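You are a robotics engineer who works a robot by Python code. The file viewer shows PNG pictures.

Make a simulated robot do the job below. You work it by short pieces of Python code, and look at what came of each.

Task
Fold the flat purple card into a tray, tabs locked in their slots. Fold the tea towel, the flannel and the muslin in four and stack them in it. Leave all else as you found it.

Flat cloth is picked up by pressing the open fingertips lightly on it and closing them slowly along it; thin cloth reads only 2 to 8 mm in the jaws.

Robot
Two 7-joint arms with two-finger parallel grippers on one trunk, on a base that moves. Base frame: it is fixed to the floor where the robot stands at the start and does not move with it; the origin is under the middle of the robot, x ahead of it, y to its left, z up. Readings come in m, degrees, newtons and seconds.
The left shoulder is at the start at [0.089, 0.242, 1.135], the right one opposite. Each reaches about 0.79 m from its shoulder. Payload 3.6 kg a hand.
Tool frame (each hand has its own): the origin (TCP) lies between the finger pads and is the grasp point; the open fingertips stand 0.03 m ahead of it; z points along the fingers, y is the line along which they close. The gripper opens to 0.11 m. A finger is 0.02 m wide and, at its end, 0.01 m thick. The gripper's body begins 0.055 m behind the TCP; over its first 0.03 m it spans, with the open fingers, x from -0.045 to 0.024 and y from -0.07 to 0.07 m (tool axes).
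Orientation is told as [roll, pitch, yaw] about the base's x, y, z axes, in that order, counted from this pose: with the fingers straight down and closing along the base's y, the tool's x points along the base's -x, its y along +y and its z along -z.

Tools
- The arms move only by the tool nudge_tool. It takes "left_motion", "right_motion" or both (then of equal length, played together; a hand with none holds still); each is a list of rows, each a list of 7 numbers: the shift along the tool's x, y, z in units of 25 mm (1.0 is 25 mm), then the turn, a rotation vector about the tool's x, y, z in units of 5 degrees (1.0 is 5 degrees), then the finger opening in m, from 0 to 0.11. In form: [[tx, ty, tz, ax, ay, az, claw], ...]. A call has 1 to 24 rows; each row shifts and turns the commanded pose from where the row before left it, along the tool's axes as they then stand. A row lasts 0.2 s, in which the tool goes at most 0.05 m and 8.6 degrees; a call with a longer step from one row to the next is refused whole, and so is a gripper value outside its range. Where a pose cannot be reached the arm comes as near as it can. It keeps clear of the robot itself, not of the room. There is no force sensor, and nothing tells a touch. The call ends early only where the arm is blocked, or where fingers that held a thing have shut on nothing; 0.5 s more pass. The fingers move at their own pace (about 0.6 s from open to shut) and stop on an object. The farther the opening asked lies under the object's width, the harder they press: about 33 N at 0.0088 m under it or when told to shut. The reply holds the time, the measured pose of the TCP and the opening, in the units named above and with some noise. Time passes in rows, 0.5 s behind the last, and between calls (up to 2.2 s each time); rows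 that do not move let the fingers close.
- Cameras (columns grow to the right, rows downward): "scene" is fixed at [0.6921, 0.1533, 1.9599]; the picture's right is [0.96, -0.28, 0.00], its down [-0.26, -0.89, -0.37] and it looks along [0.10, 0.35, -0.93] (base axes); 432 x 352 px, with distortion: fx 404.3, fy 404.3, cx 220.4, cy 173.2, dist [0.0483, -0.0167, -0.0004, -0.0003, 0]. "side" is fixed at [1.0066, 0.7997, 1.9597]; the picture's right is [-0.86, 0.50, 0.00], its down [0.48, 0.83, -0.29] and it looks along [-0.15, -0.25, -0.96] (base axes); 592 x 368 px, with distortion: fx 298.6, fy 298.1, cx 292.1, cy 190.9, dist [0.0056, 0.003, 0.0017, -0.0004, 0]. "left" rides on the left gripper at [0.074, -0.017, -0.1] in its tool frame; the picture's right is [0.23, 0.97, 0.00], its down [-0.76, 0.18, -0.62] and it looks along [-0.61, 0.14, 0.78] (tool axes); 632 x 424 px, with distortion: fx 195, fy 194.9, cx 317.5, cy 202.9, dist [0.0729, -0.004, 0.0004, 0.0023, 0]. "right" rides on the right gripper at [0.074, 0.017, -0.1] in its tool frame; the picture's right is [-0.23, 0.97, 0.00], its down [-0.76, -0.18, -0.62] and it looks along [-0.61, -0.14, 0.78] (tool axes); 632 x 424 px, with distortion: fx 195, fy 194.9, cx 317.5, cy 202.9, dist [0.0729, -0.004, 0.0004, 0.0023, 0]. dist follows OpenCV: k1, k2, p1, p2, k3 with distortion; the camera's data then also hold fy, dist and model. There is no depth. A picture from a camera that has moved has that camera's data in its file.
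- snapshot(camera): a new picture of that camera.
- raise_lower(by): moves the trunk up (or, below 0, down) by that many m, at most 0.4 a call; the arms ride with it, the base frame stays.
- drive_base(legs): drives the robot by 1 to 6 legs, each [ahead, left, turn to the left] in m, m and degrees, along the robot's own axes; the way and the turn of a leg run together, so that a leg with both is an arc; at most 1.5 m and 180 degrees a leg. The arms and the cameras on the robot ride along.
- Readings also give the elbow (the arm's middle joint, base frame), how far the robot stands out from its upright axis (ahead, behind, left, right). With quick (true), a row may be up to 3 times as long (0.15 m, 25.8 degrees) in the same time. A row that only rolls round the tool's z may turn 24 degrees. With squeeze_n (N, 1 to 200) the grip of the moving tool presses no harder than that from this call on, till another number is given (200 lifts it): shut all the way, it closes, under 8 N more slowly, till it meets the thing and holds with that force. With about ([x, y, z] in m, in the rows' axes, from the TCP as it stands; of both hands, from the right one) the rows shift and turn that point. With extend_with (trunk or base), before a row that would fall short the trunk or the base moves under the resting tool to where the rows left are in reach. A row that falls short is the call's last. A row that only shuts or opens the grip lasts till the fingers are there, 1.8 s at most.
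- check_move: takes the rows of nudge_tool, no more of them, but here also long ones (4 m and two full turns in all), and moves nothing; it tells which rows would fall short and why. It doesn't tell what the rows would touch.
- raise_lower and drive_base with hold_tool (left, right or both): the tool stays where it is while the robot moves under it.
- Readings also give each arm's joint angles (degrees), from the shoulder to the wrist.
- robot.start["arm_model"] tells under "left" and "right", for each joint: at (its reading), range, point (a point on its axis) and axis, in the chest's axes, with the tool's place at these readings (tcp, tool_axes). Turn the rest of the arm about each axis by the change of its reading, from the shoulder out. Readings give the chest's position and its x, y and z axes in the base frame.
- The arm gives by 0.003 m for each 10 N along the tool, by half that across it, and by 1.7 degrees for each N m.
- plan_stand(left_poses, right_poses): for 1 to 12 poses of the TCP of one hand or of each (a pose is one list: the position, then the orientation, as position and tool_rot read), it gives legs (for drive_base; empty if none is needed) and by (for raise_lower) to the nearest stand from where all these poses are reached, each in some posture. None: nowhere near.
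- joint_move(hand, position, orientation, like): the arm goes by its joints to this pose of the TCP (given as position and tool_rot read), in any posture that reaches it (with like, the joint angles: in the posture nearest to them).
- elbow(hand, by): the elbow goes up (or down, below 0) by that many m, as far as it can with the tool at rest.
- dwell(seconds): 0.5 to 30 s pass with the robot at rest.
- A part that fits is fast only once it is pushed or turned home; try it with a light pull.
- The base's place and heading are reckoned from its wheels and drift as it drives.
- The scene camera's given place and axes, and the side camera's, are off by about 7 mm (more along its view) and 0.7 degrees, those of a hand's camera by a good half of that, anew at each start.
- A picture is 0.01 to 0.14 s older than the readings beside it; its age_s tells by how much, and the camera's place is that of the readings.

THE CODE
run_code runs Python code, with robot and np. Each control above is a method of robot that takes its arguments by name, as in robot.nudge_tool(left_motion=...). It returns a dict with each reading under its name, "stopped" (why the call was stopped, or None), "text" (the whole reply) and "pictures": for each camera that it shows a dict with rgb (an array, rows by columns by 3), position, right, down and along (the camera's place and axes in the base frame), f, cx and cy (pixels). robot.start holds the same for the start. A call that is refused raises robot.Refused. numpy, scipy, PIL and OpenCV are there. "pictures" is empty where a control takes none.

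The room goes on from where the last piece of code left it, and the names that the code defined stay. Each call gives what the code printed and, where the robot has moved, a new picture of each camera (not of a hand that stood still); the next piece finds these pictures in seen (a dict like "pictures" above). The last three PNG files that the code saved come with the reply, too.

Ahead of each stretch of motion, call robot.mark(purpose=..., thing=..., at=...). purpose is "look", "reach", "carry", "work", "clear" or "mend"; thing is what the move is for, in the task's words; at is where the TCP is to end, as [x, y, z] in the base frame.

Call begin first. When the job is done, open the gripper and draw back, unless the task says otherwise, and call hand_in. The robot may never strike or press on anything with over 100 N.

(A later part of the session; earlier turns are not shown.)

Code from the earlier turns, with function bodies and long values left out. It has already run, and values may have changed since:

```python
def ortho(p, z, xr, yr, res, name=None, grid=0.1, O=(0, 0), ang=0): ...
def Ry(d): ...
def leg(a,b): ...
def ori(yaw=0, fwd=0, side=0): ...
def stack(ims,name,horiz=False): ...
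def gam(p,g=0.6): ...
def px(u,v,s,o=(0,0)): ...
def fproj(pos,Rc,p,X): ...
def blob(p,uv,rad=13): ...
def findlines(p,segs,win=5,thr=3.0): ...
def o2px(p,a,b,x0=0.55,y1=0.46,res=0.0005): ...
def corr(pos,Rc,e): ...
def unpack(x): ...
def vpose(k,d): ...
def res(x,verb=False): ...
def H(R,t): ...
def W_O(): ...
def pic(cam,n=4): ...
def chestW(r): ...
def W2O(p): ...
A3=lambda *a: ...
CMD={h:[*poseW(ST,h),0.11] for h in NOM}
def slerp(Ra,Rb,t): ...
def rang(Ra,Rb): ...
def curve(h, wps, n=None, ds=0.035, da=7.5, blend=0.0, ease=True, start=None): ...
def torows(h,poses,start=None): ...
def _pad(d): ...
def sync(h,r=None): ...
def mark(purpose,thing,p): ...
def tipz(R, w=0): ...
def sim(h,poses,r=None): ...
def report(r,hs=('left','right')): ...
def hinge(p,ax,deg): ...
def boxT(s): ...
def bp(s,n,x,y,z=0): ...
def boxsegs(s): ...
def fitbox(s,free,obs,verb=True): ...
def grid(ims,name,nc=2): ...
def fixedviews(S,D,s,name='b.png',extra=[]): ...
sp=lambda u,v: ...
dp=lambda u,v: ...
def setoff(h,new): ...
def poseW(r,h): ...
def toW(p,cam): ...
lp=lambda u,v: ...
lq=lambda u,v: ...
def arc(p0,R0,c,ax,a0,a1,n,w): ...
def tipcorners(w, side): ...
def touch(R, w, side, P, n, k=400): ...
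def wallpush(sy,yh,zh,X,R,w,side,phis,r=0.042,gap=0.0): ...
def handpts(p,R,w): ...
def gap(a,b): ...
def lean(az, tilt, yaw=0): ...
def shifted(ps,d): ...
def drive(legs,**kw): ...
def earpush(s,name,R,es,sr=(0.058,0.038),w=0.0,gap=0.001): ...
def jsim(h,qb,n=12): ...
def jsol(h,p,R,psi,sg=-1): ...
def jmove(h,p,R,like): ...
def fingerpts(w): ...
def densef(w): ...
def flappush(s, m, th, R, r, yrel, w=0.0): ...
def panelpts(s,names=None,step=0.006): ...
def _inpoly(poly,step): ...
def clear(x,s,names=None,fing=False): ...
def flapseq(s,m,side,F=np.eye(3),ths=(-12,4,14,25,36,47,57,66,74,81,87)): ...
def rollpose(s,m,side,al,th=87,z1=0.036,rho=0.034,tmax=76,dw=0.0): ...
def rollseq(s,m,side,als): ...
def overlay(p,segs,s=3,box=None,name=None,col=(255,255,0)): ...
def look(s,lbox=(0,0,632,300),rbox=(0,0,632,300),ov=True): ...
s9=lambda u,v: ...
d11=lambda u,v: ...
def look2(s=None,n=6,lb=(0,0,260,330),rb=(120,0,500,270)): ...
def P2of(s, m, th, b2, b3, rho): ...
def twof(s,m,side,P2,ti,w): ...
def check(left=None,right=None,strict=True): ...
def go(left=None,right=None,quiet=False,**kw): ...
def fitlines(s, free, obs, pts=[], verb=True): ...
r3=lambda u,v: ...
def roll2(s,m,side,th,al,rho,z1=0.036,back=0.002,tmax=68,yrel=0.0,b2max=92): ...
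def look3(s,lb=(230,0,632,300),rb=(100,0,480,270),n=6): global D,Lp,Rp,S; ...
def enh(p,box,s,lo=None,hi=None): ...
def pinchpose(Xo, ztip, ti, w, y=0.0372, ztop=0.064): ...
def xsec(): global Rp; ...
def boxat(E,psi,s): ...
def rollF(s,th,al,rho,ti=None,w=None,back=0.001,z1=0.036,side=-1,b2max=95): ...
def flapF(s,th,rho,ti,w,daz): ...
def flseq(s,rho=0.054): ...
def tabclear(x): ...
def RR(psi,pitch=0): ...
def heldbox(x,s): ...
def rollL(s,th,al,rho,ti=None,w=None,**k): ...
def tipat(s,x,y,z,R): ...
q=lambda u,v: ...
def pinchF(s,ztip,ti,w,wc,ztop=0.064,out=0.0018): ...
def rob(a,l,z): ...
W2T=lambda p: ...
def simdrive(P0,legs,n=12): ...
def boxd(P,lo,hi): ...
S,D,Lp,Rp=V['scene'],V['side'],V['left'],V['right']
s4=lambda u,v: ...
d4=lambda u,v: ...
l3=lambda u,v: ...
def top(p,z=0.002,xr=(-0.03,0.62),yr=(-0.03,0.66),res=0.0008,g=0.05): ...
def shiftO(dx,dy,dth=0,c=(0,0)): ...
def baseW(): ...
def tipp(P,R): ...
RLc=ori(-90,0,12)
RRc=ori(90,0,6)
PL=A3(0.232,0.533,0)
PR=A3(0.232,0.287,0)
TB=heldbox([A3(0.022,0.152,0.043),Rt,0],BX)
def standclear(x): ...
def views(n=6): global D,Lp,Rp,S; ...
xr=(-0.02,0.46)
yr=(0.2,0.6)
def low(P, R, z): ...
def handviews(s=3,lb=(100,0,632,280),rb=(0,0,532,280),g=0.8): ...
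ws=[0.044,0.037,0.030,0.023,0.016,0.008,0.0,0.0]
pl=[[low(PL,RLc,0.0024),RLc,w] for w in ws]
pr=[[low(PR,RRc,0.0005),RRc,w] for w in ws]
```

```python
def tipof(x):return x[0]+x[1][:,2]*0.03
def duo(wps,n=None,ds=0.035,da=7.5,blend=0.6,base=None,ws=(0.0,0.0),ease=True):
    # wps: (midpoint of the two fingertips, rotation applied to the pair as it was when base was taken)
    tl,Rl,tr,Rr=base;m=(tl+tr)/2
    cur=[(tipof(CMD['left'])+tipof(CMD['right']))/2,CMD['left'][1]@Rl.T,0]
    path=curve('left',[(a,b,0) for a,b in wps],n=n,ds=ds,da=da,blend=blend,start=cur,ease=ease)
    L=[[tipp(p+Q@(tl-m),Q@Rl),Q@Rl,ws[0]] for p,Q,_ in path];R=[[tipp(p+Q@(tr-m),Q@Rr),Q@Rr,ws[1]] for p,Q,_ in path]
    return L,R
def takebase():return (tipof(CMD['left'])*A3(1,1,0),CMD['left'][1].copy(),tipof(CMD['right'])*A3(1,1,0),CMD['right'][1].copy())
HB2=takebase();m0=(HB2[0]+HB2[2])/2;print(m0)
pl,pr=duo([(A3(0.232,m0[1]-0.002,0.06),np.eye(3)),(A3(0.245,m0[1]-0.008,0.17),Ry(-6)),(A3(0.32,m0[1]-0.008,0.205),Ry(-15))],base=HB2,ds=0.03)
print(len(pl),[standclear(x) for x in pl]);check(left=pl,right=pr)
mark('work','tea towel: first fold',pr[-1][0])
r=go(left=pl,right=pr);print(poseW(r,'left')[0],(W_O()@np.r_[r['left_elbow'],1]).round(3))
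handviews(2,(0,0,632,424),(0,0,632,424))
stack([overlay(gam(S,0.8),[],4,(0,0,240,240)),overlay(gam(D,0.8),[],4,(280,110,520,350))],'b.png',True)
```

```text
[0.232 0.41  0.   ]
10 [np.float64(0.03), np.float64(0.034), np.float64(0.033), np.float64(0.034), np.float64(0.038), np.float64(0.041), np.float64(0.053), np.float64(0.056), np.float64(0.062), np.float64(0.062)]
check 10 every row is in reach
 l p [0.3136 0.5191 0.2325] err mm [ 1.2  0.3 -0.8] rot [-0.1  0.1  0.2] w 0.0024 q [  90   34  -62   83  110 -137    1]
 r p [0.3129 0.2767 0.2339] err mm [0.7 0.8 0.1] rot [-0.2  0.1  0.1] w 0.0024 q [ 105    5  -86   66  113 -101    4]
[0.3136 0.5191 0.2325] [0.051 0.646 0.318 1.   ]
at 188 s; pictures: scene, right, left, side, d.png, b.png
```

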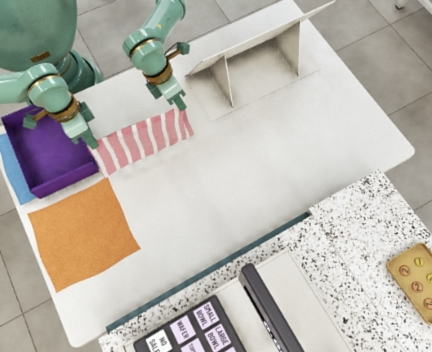

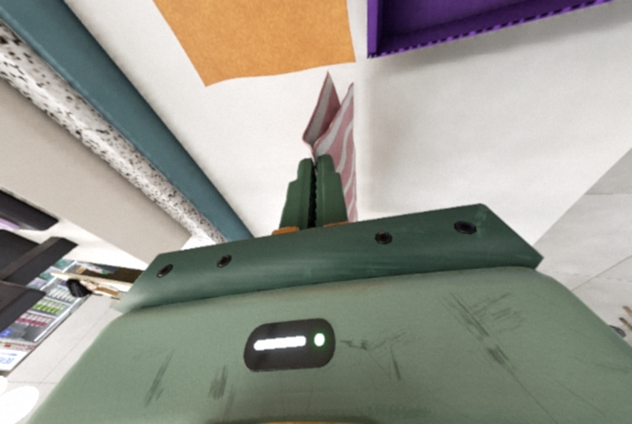

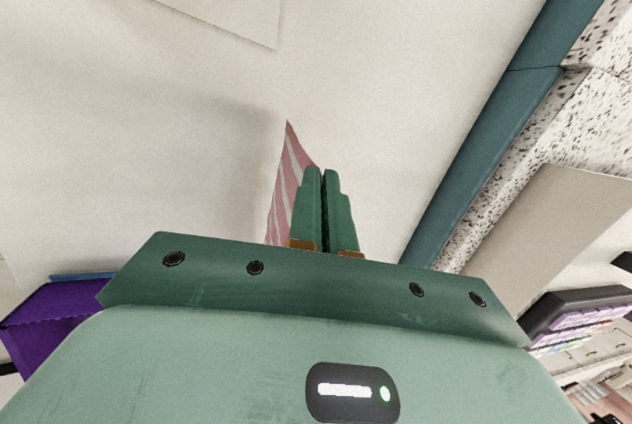

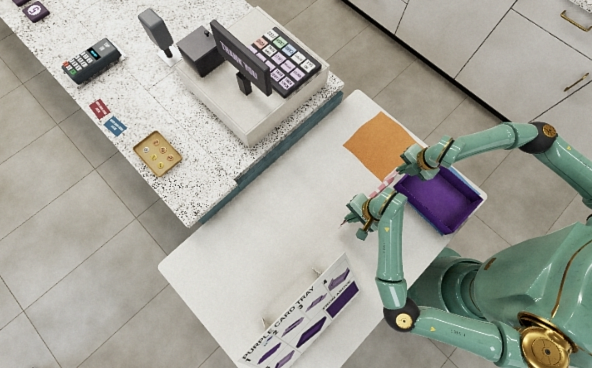

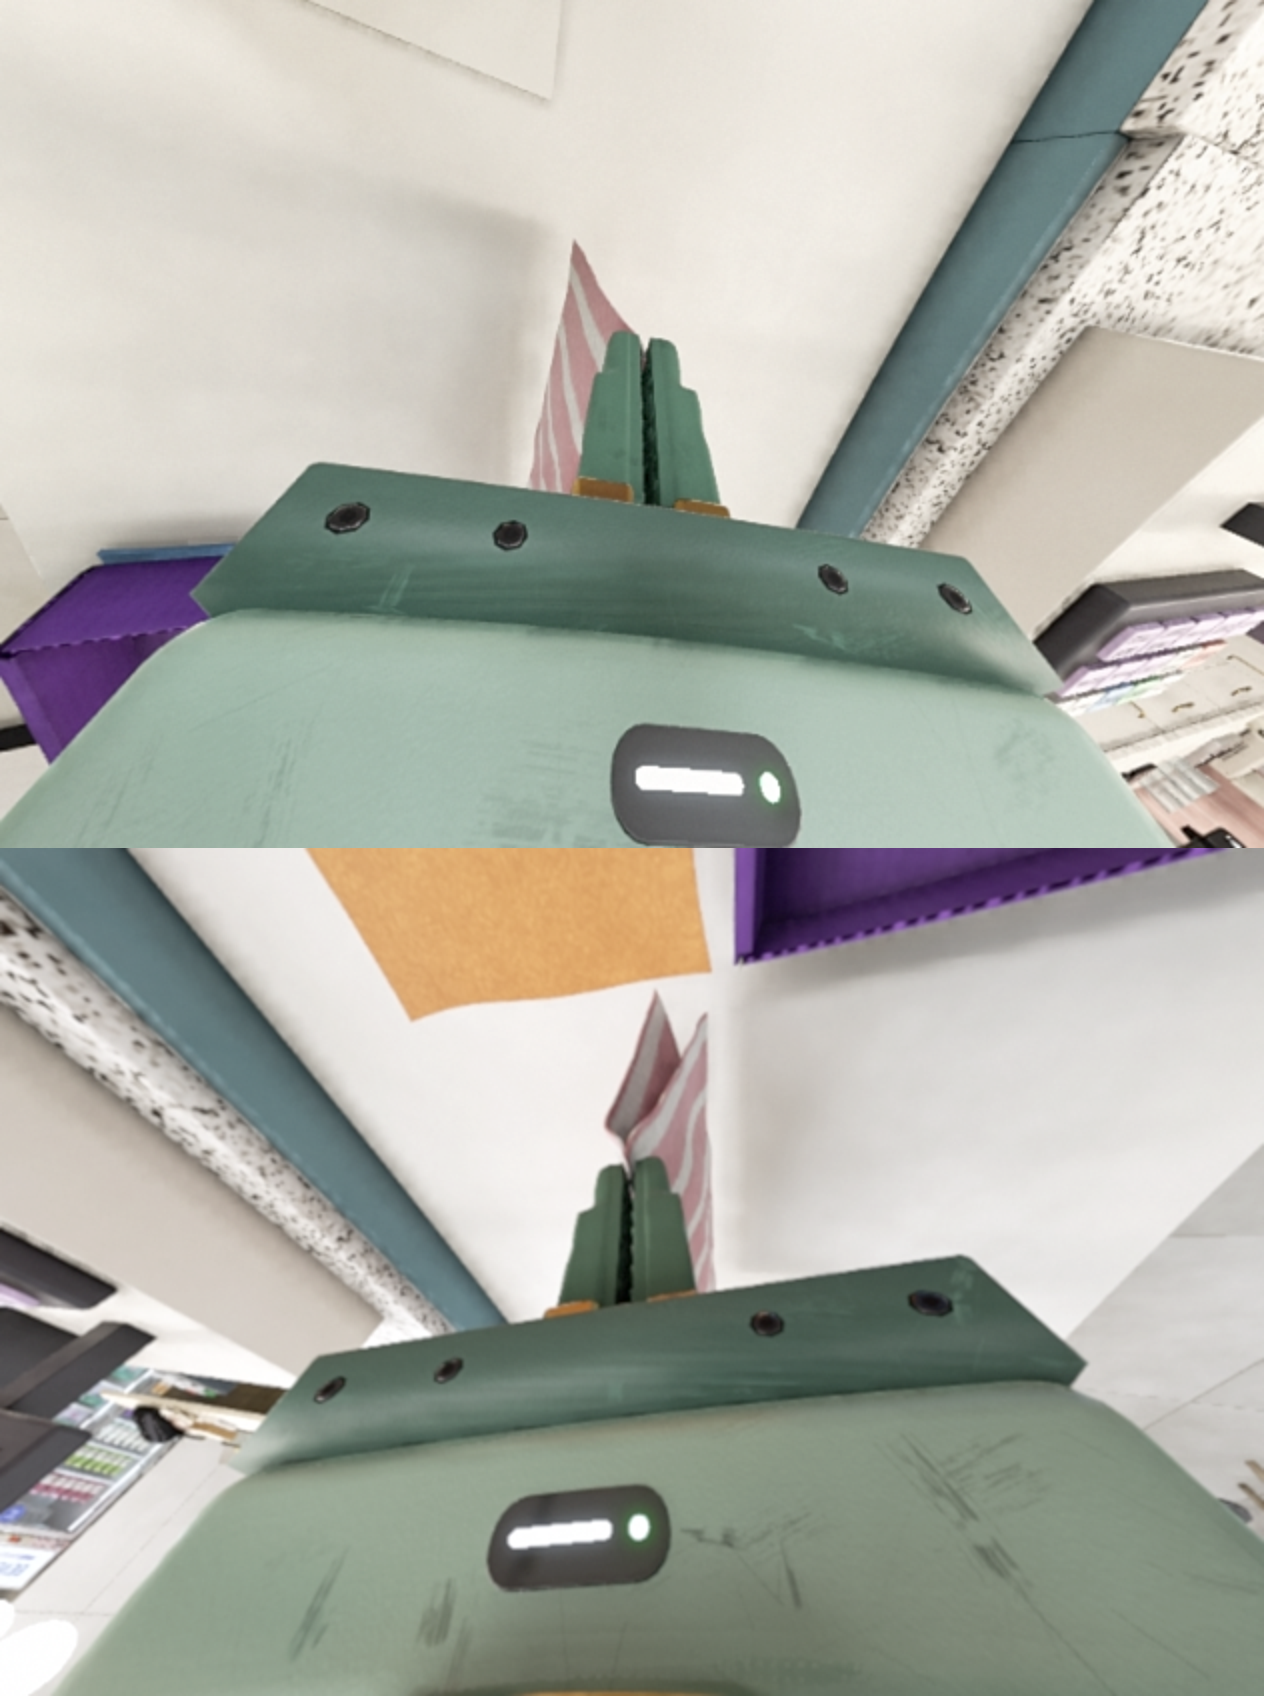

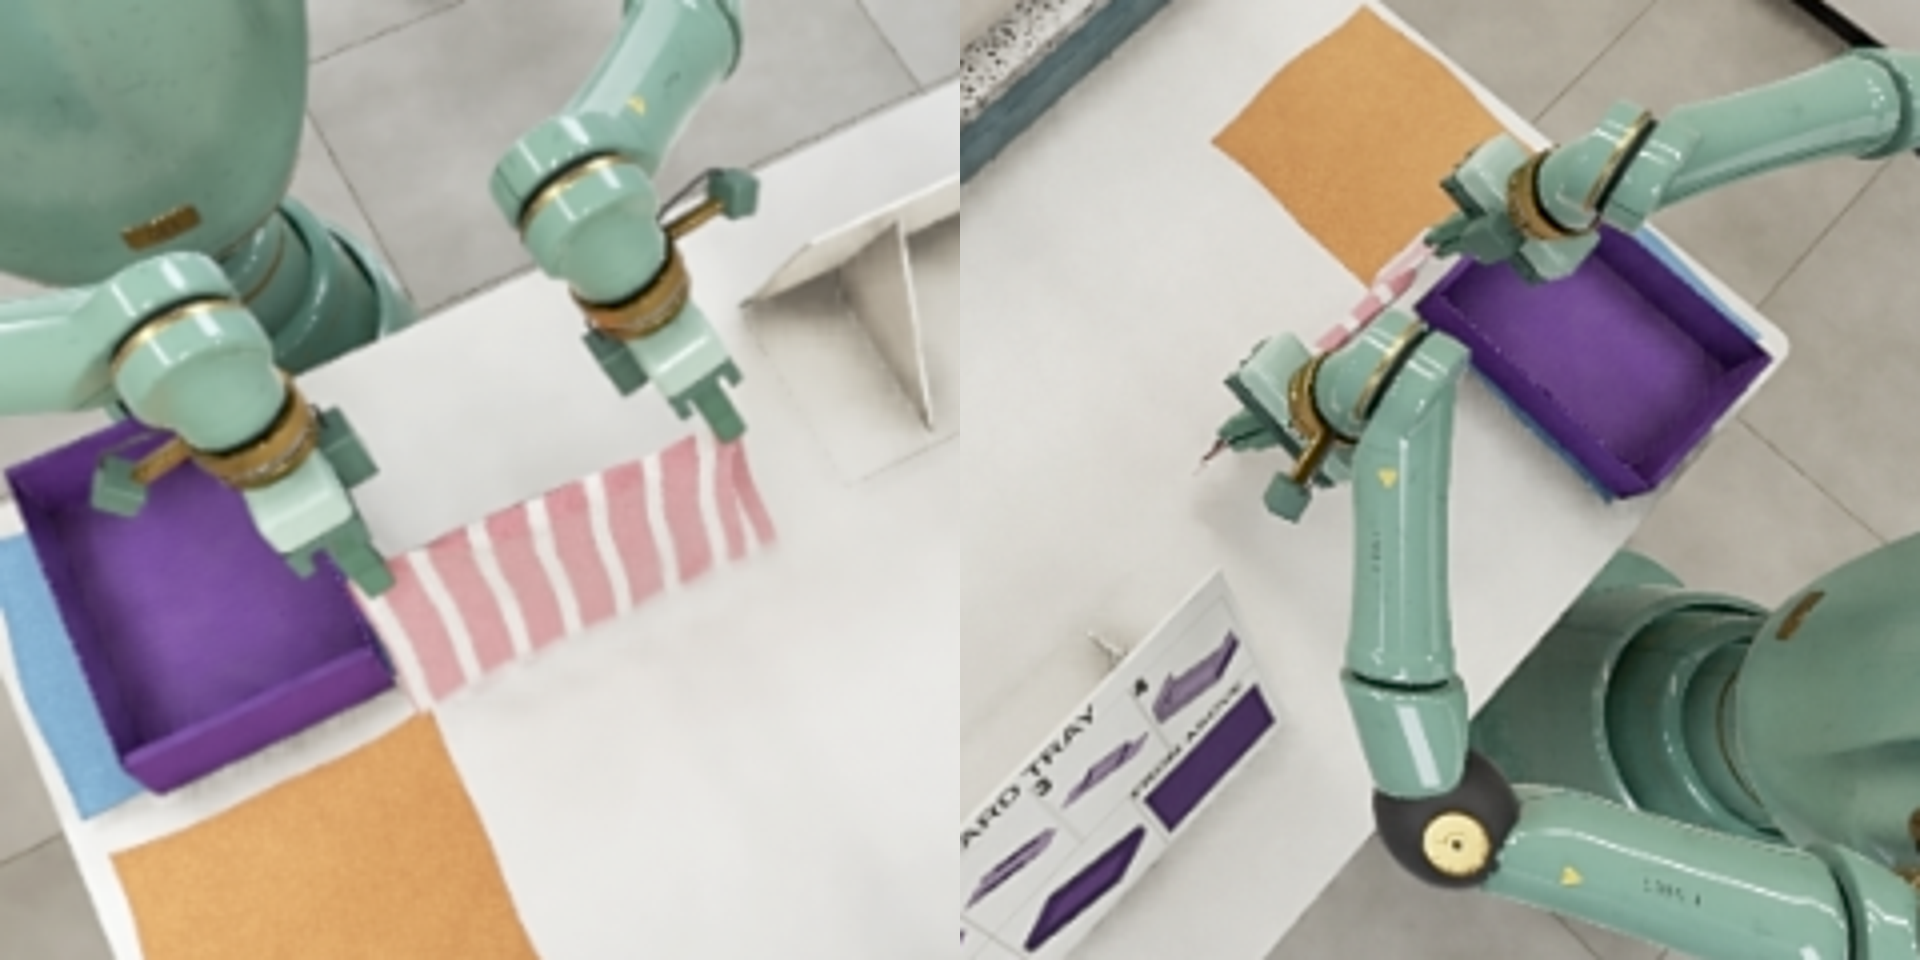

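```python
pl,pr=duo([(A3(0.285,m0[1]-0.003,0.168),Ry(-17)),(A3(0.21,m0[1]+0.001,0.105),Ry(-22)),(A3(0.135,m0[1]+0.002,0.03),Ry(-25)),(A3(0.112,m0[1]+0.002,0.014),Ry(-25))],base=HB2,ds=0.024)
for i,(a,b) in enumerate(zip(pl,pr)):
    k=min(1,(i+1)/3)*0.003;a[0]=a[0]+A3(0,k,0);b[0]=b[0]-A3(0,k,0)
print(len(pl),[standclear(x) for x in pl],[clear(x,TB,fing=True)[0] for x in pr]);check(left=pl,right=pr)
mark('work','tea towel: first fold',pr[-1][0])
r=go(left=pl,right=pr)
handviews()
grid([ortho(p,0.004,xr,yr,0.0006,None,0.05) for p in(S,D)],'b.png')
```

```text
13 [np.float64(0.057), np.float64(0.044), np.float64(0.039), np.float64(0.03), np.float64(0.034), np.float64(0.041), np.float64(0.05), np.float64(0.058), np.float64(0.065), np.float64(0.073), np.float64(0.081), np.float64(0.082), np.float64(0.082)] [0.127, 0.11, 0.095, 0.081, 0.067, 0.054, 0.043, 0.034, 0.031, 0.029, 0.019, 0.009, 0.008]
check 13 every row is in reach
 l p [0.1001 0.5308 0.0396] err mm [ 0.5 -0.9 -1. ] rot [-0.4  0.1 -0. ] w 0.0024 q [  50   62  -68  136   67 -112   18]
 r p [0.0994 0.2839 0.0418] err mm [-0.   1.1  0.8] rot [-0.4  0.6 -0.1] w 0.0024 q [  89    8 -108  115   76  -99   56]
at 191 s; pictures: scene, right, left, side, d.png, b.png
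```

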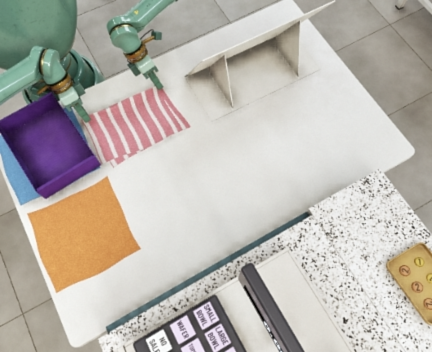

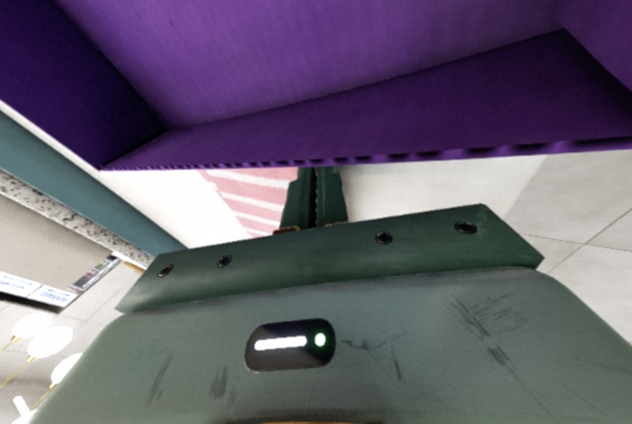

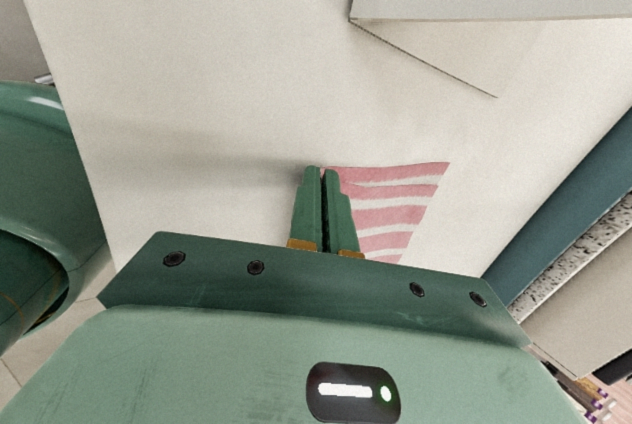

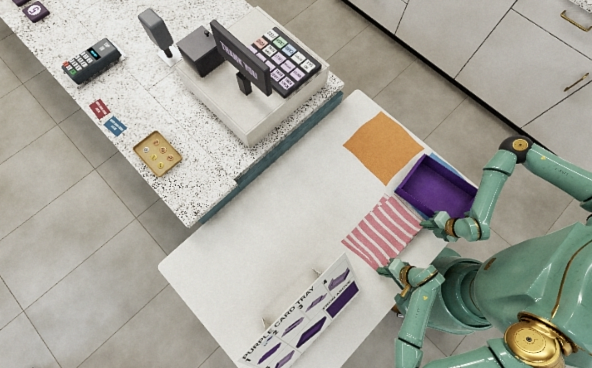

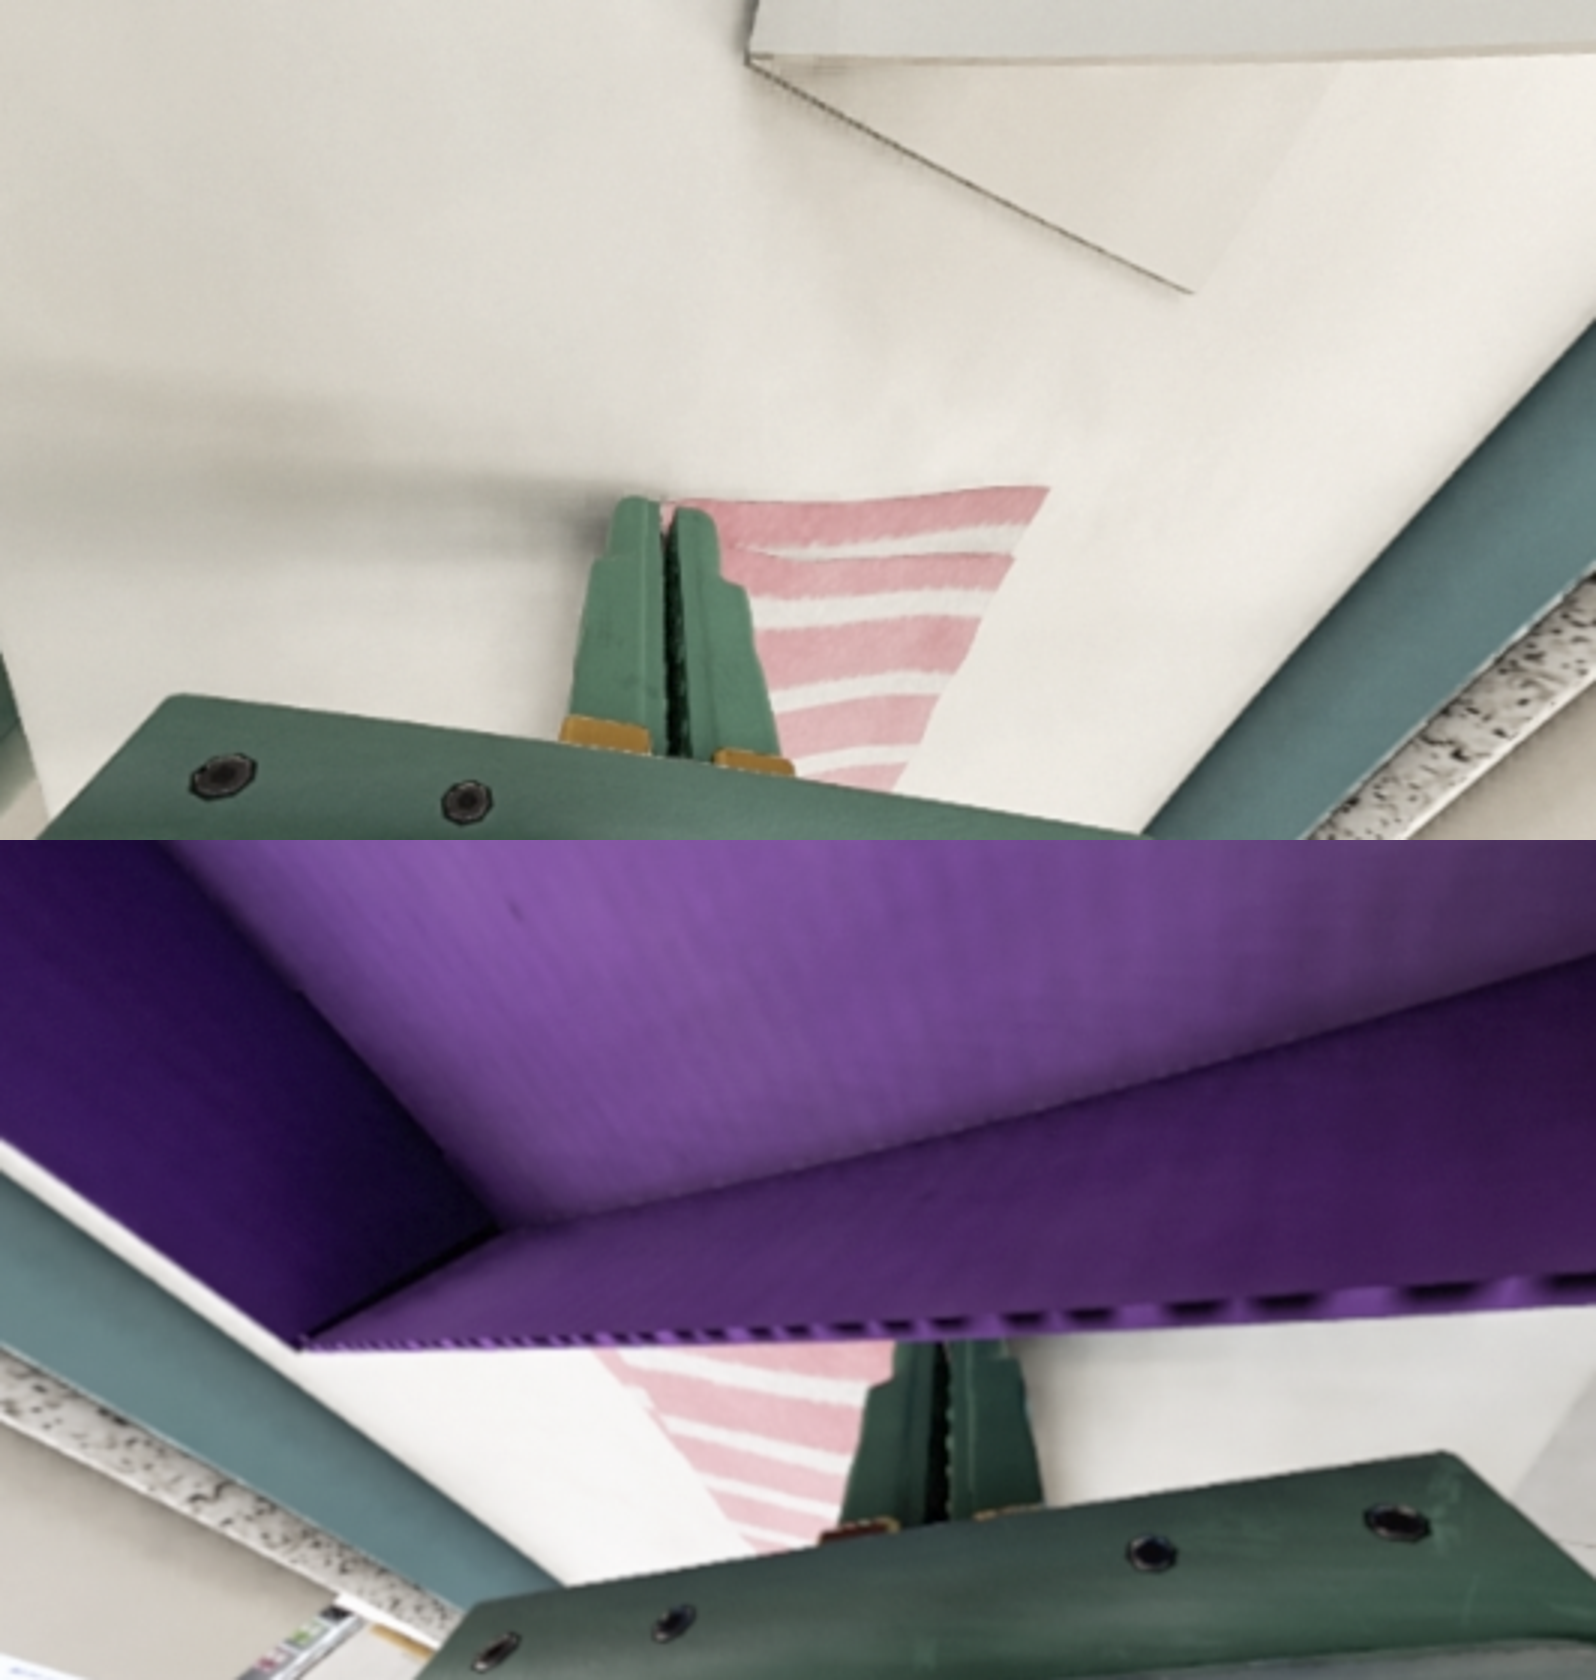

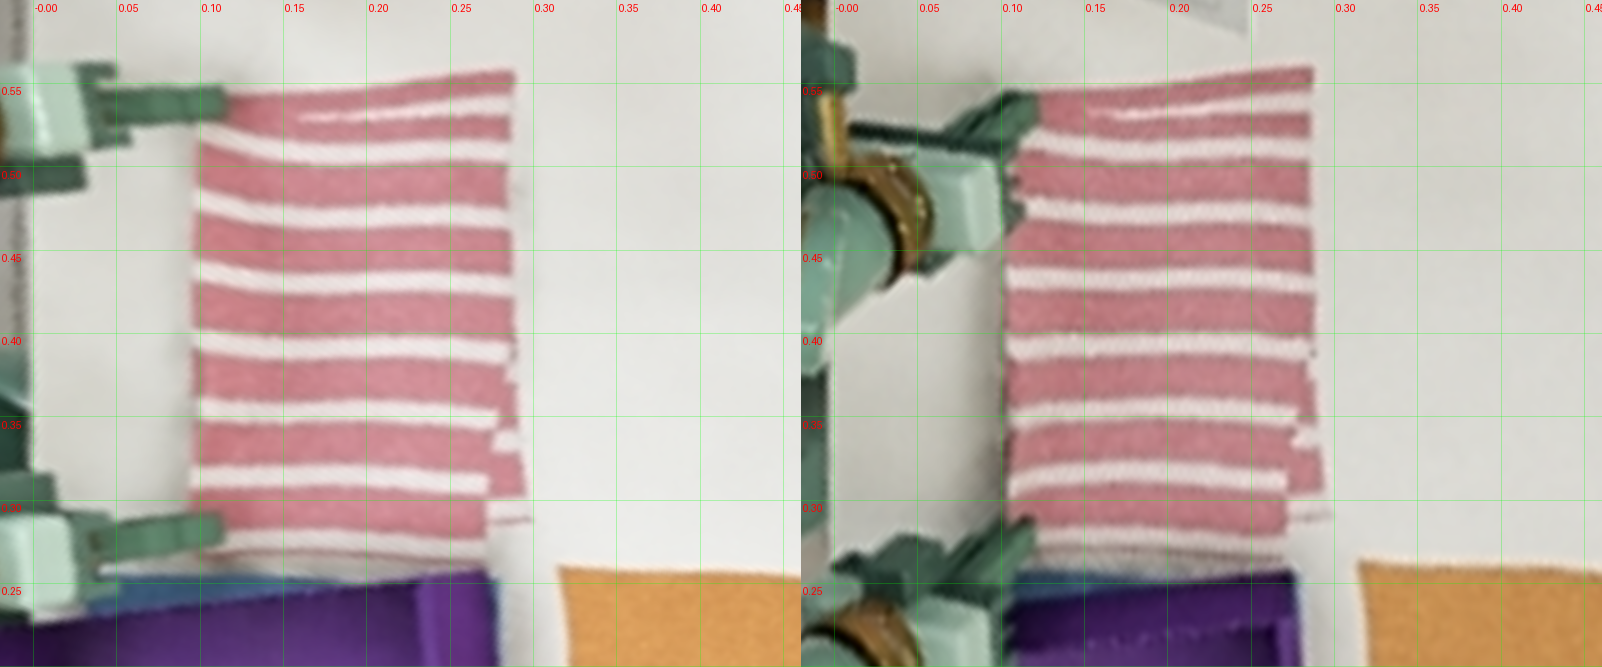

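```python
TB.update(yaw=6,y=0.147,x=0.152)
p0,R0_,_=CMD['right'];Rv=ori(90,0,0)
P1=A3(0.247,0.305,0)
pr=[[p0+A3(0,0.002,0.001),R0_,0.022]]
pr+=curve('right',[(p0-R0_[:,2]*0.036+A3(0,0.012,0.004),R0_,0.022),(A3(0.19,0.303,0.075),Rv,0.0),(low(P1,Rv,0.014),Rv,0.0)],ds=0.035,blend=0.5,start=pr[0])
pr+=[[low(P1,Rv,0.006),Rv,0.0],[low(P1,Rv,0.0028),Rv,0.0]]
print([clear(x,TB,fing=True)[0] for x in pr],[x[0].round(3).tolist() for x in pr]);check(right=pr)
mark('work','tea towel: true the top layer',pr[-1][0])
r=go(right=pr)
handviews()
grid([ortho(p,0.004,xr,yr,0.0006,None,0.05) for p in(S,D)],'b.png')
```

```text
[0.027, 0.033, 0.047, 0.048, 0.048, 0.048, 0.046, 0.045, 0.041, 0.035, 0.033] [[0.099, 0.285, 0.042], [0.093, 0.287, 0.057], [0.094, 0.292, 0.076], [0.12, 0.295, 0.077], [0.149, 0.298, 0.076], [0.177, 0.301, 0.075], [0.205, 0.304, 0.067], [0.233, 0.305, 0.052], [0.247, 0.305, 0.044], [0.247, 0.305, 0.036], [0.247, 0.305, 0.033]]
check 11 every row is in reach
 r p [0.2479 0.3058 0.0332] err mm [0.9 0.8 0.4] rot [-0.1 -0.2  0. ] w 0.0000 q [ 86  -5 -93  56 108 -96   2]
at 194 s; pictures: scene, right, side, d.png, b.png
```

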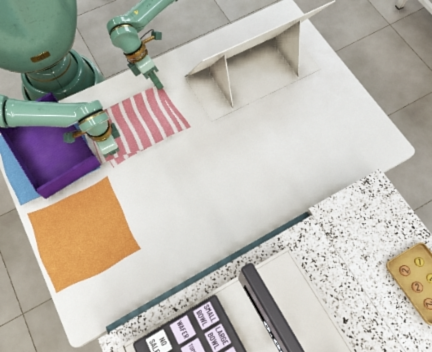

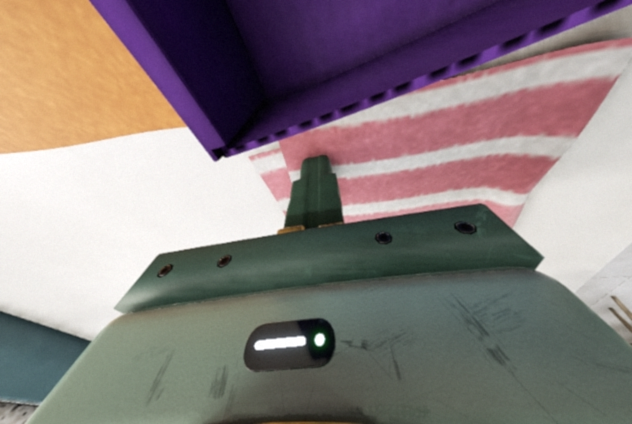

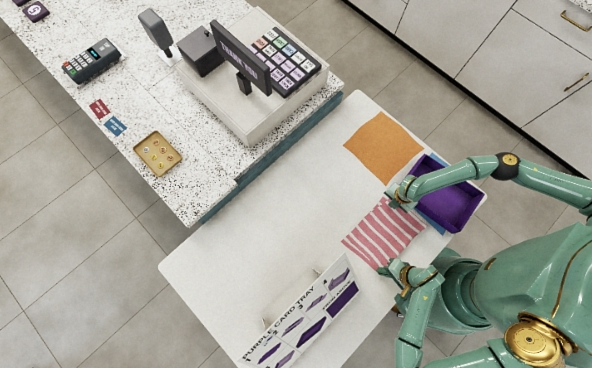

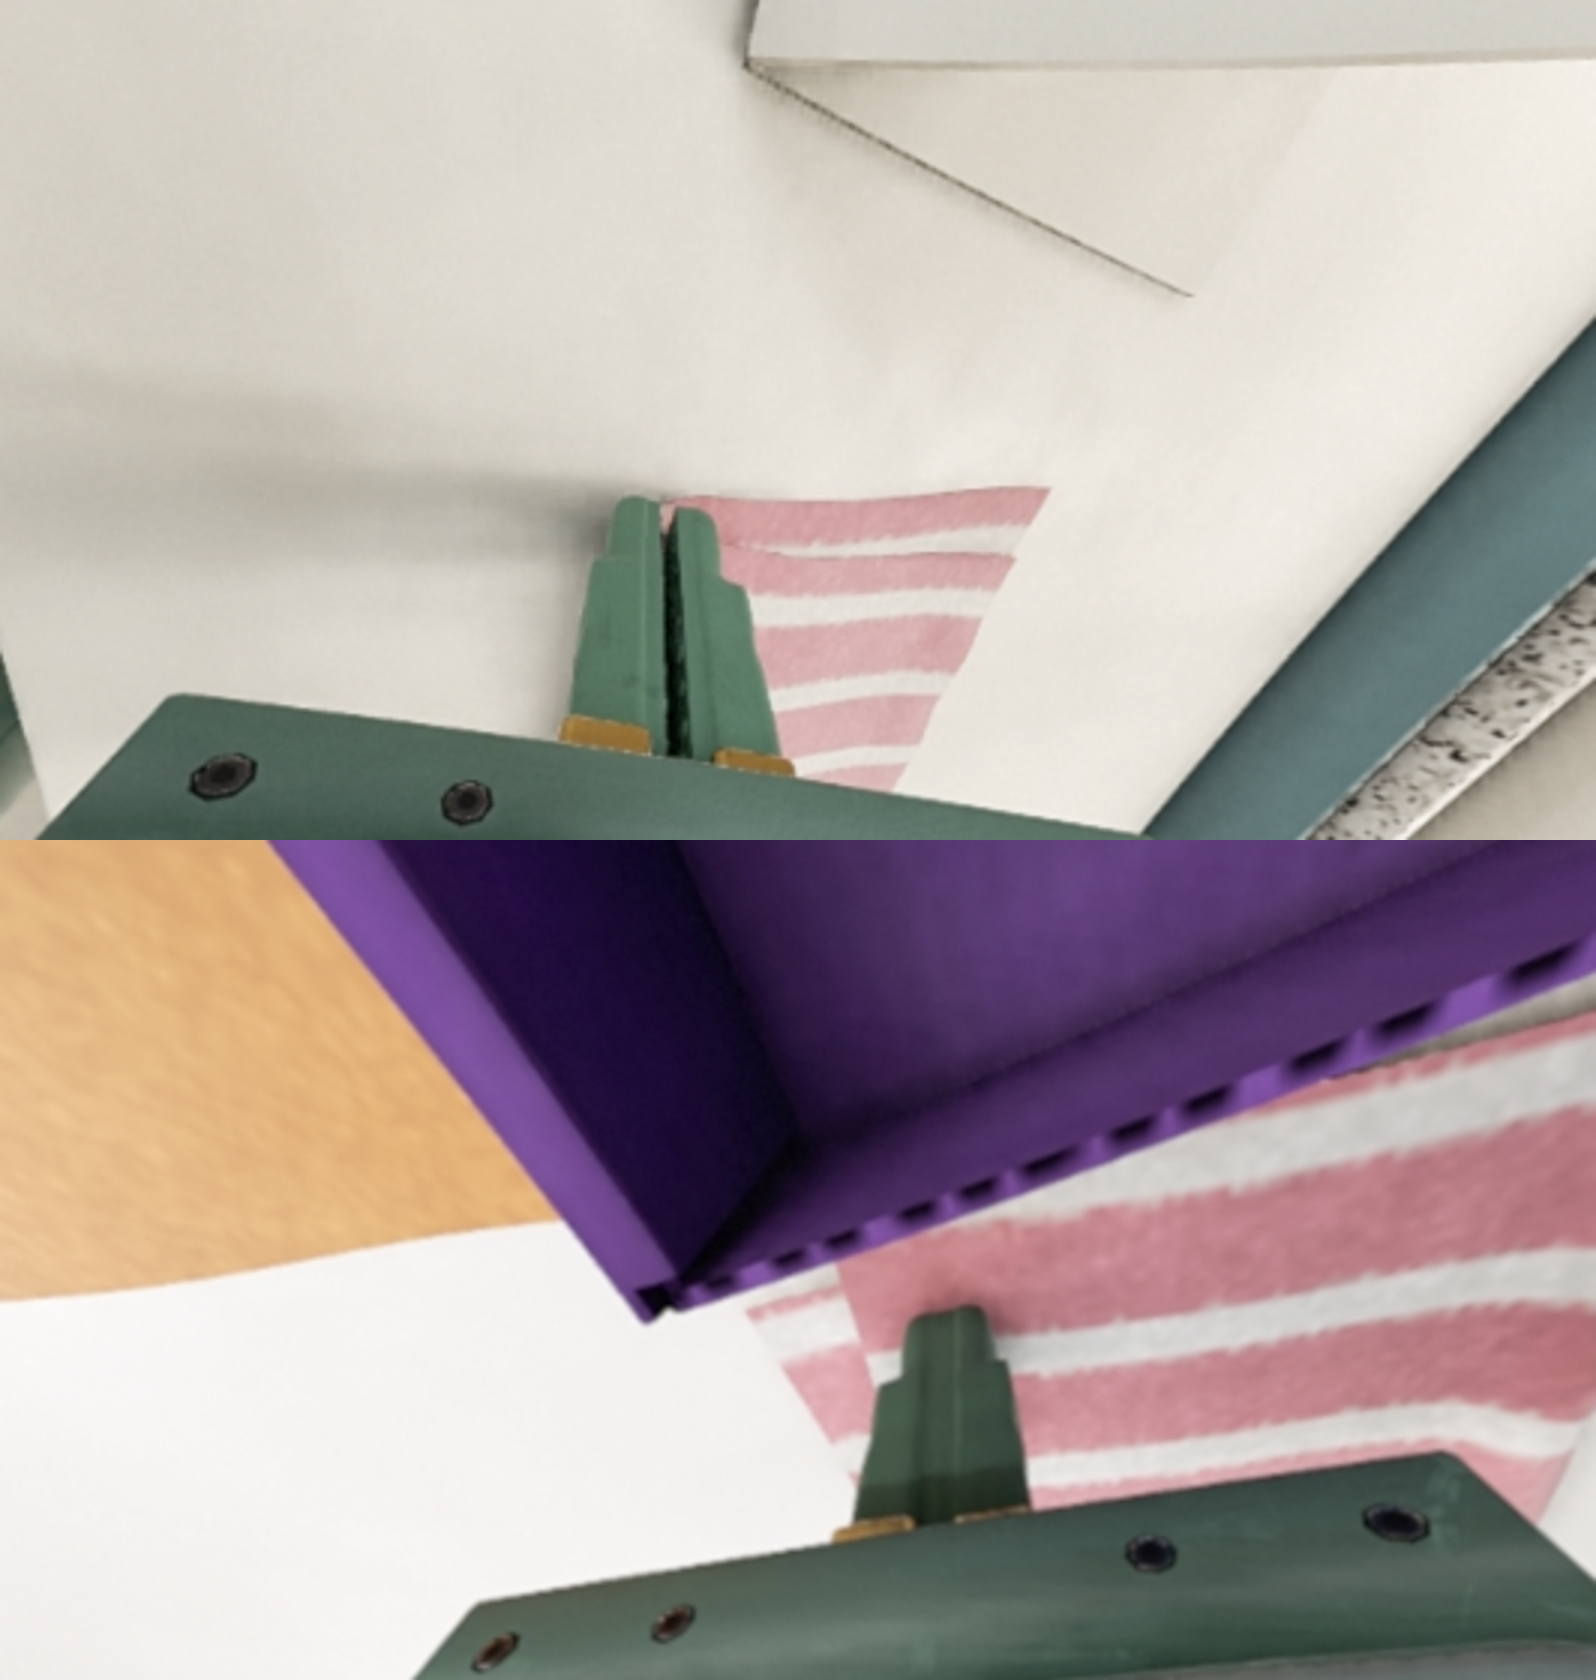

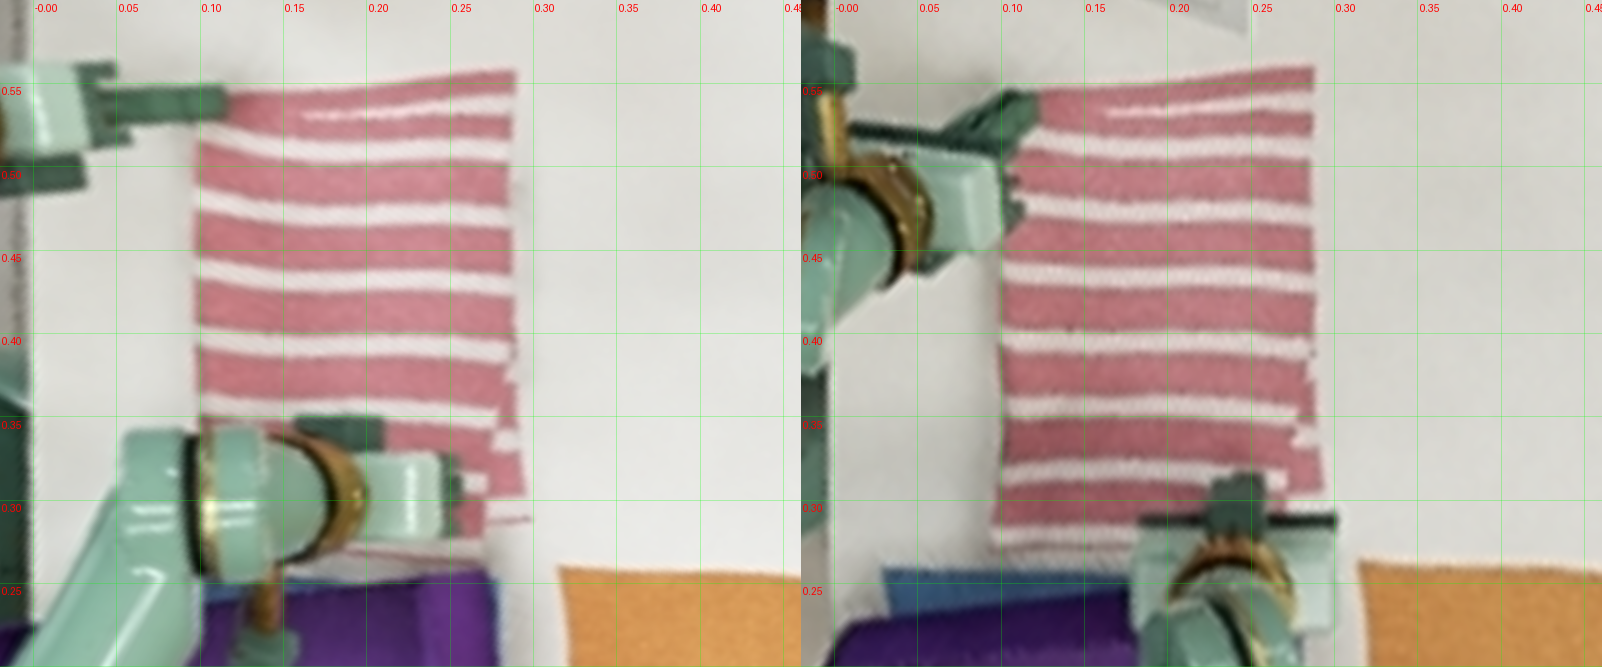

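```python
pr=[[low(P1+A3(0.021,0.017,0)*k,Rv,0.002),Rv,0.0] for k in(0.15,0.45,0.75,1.0)]
r=go(right=pr)
handviews()
grid([ortho(p,0.004,xr,yr,0.0006,None,0.05) for p in(S,D)],'b.png')
```

```text
r p [0.2684 0.3224 0.033 ] err mm [0.4 0.4 1. ] rot [-0.3 -0.   0.1] w 0.0000 q [ 85 -13 -91  40 108 -96  -6]
at 195 s; pictures: scene, right, side, d.png, b.png
```

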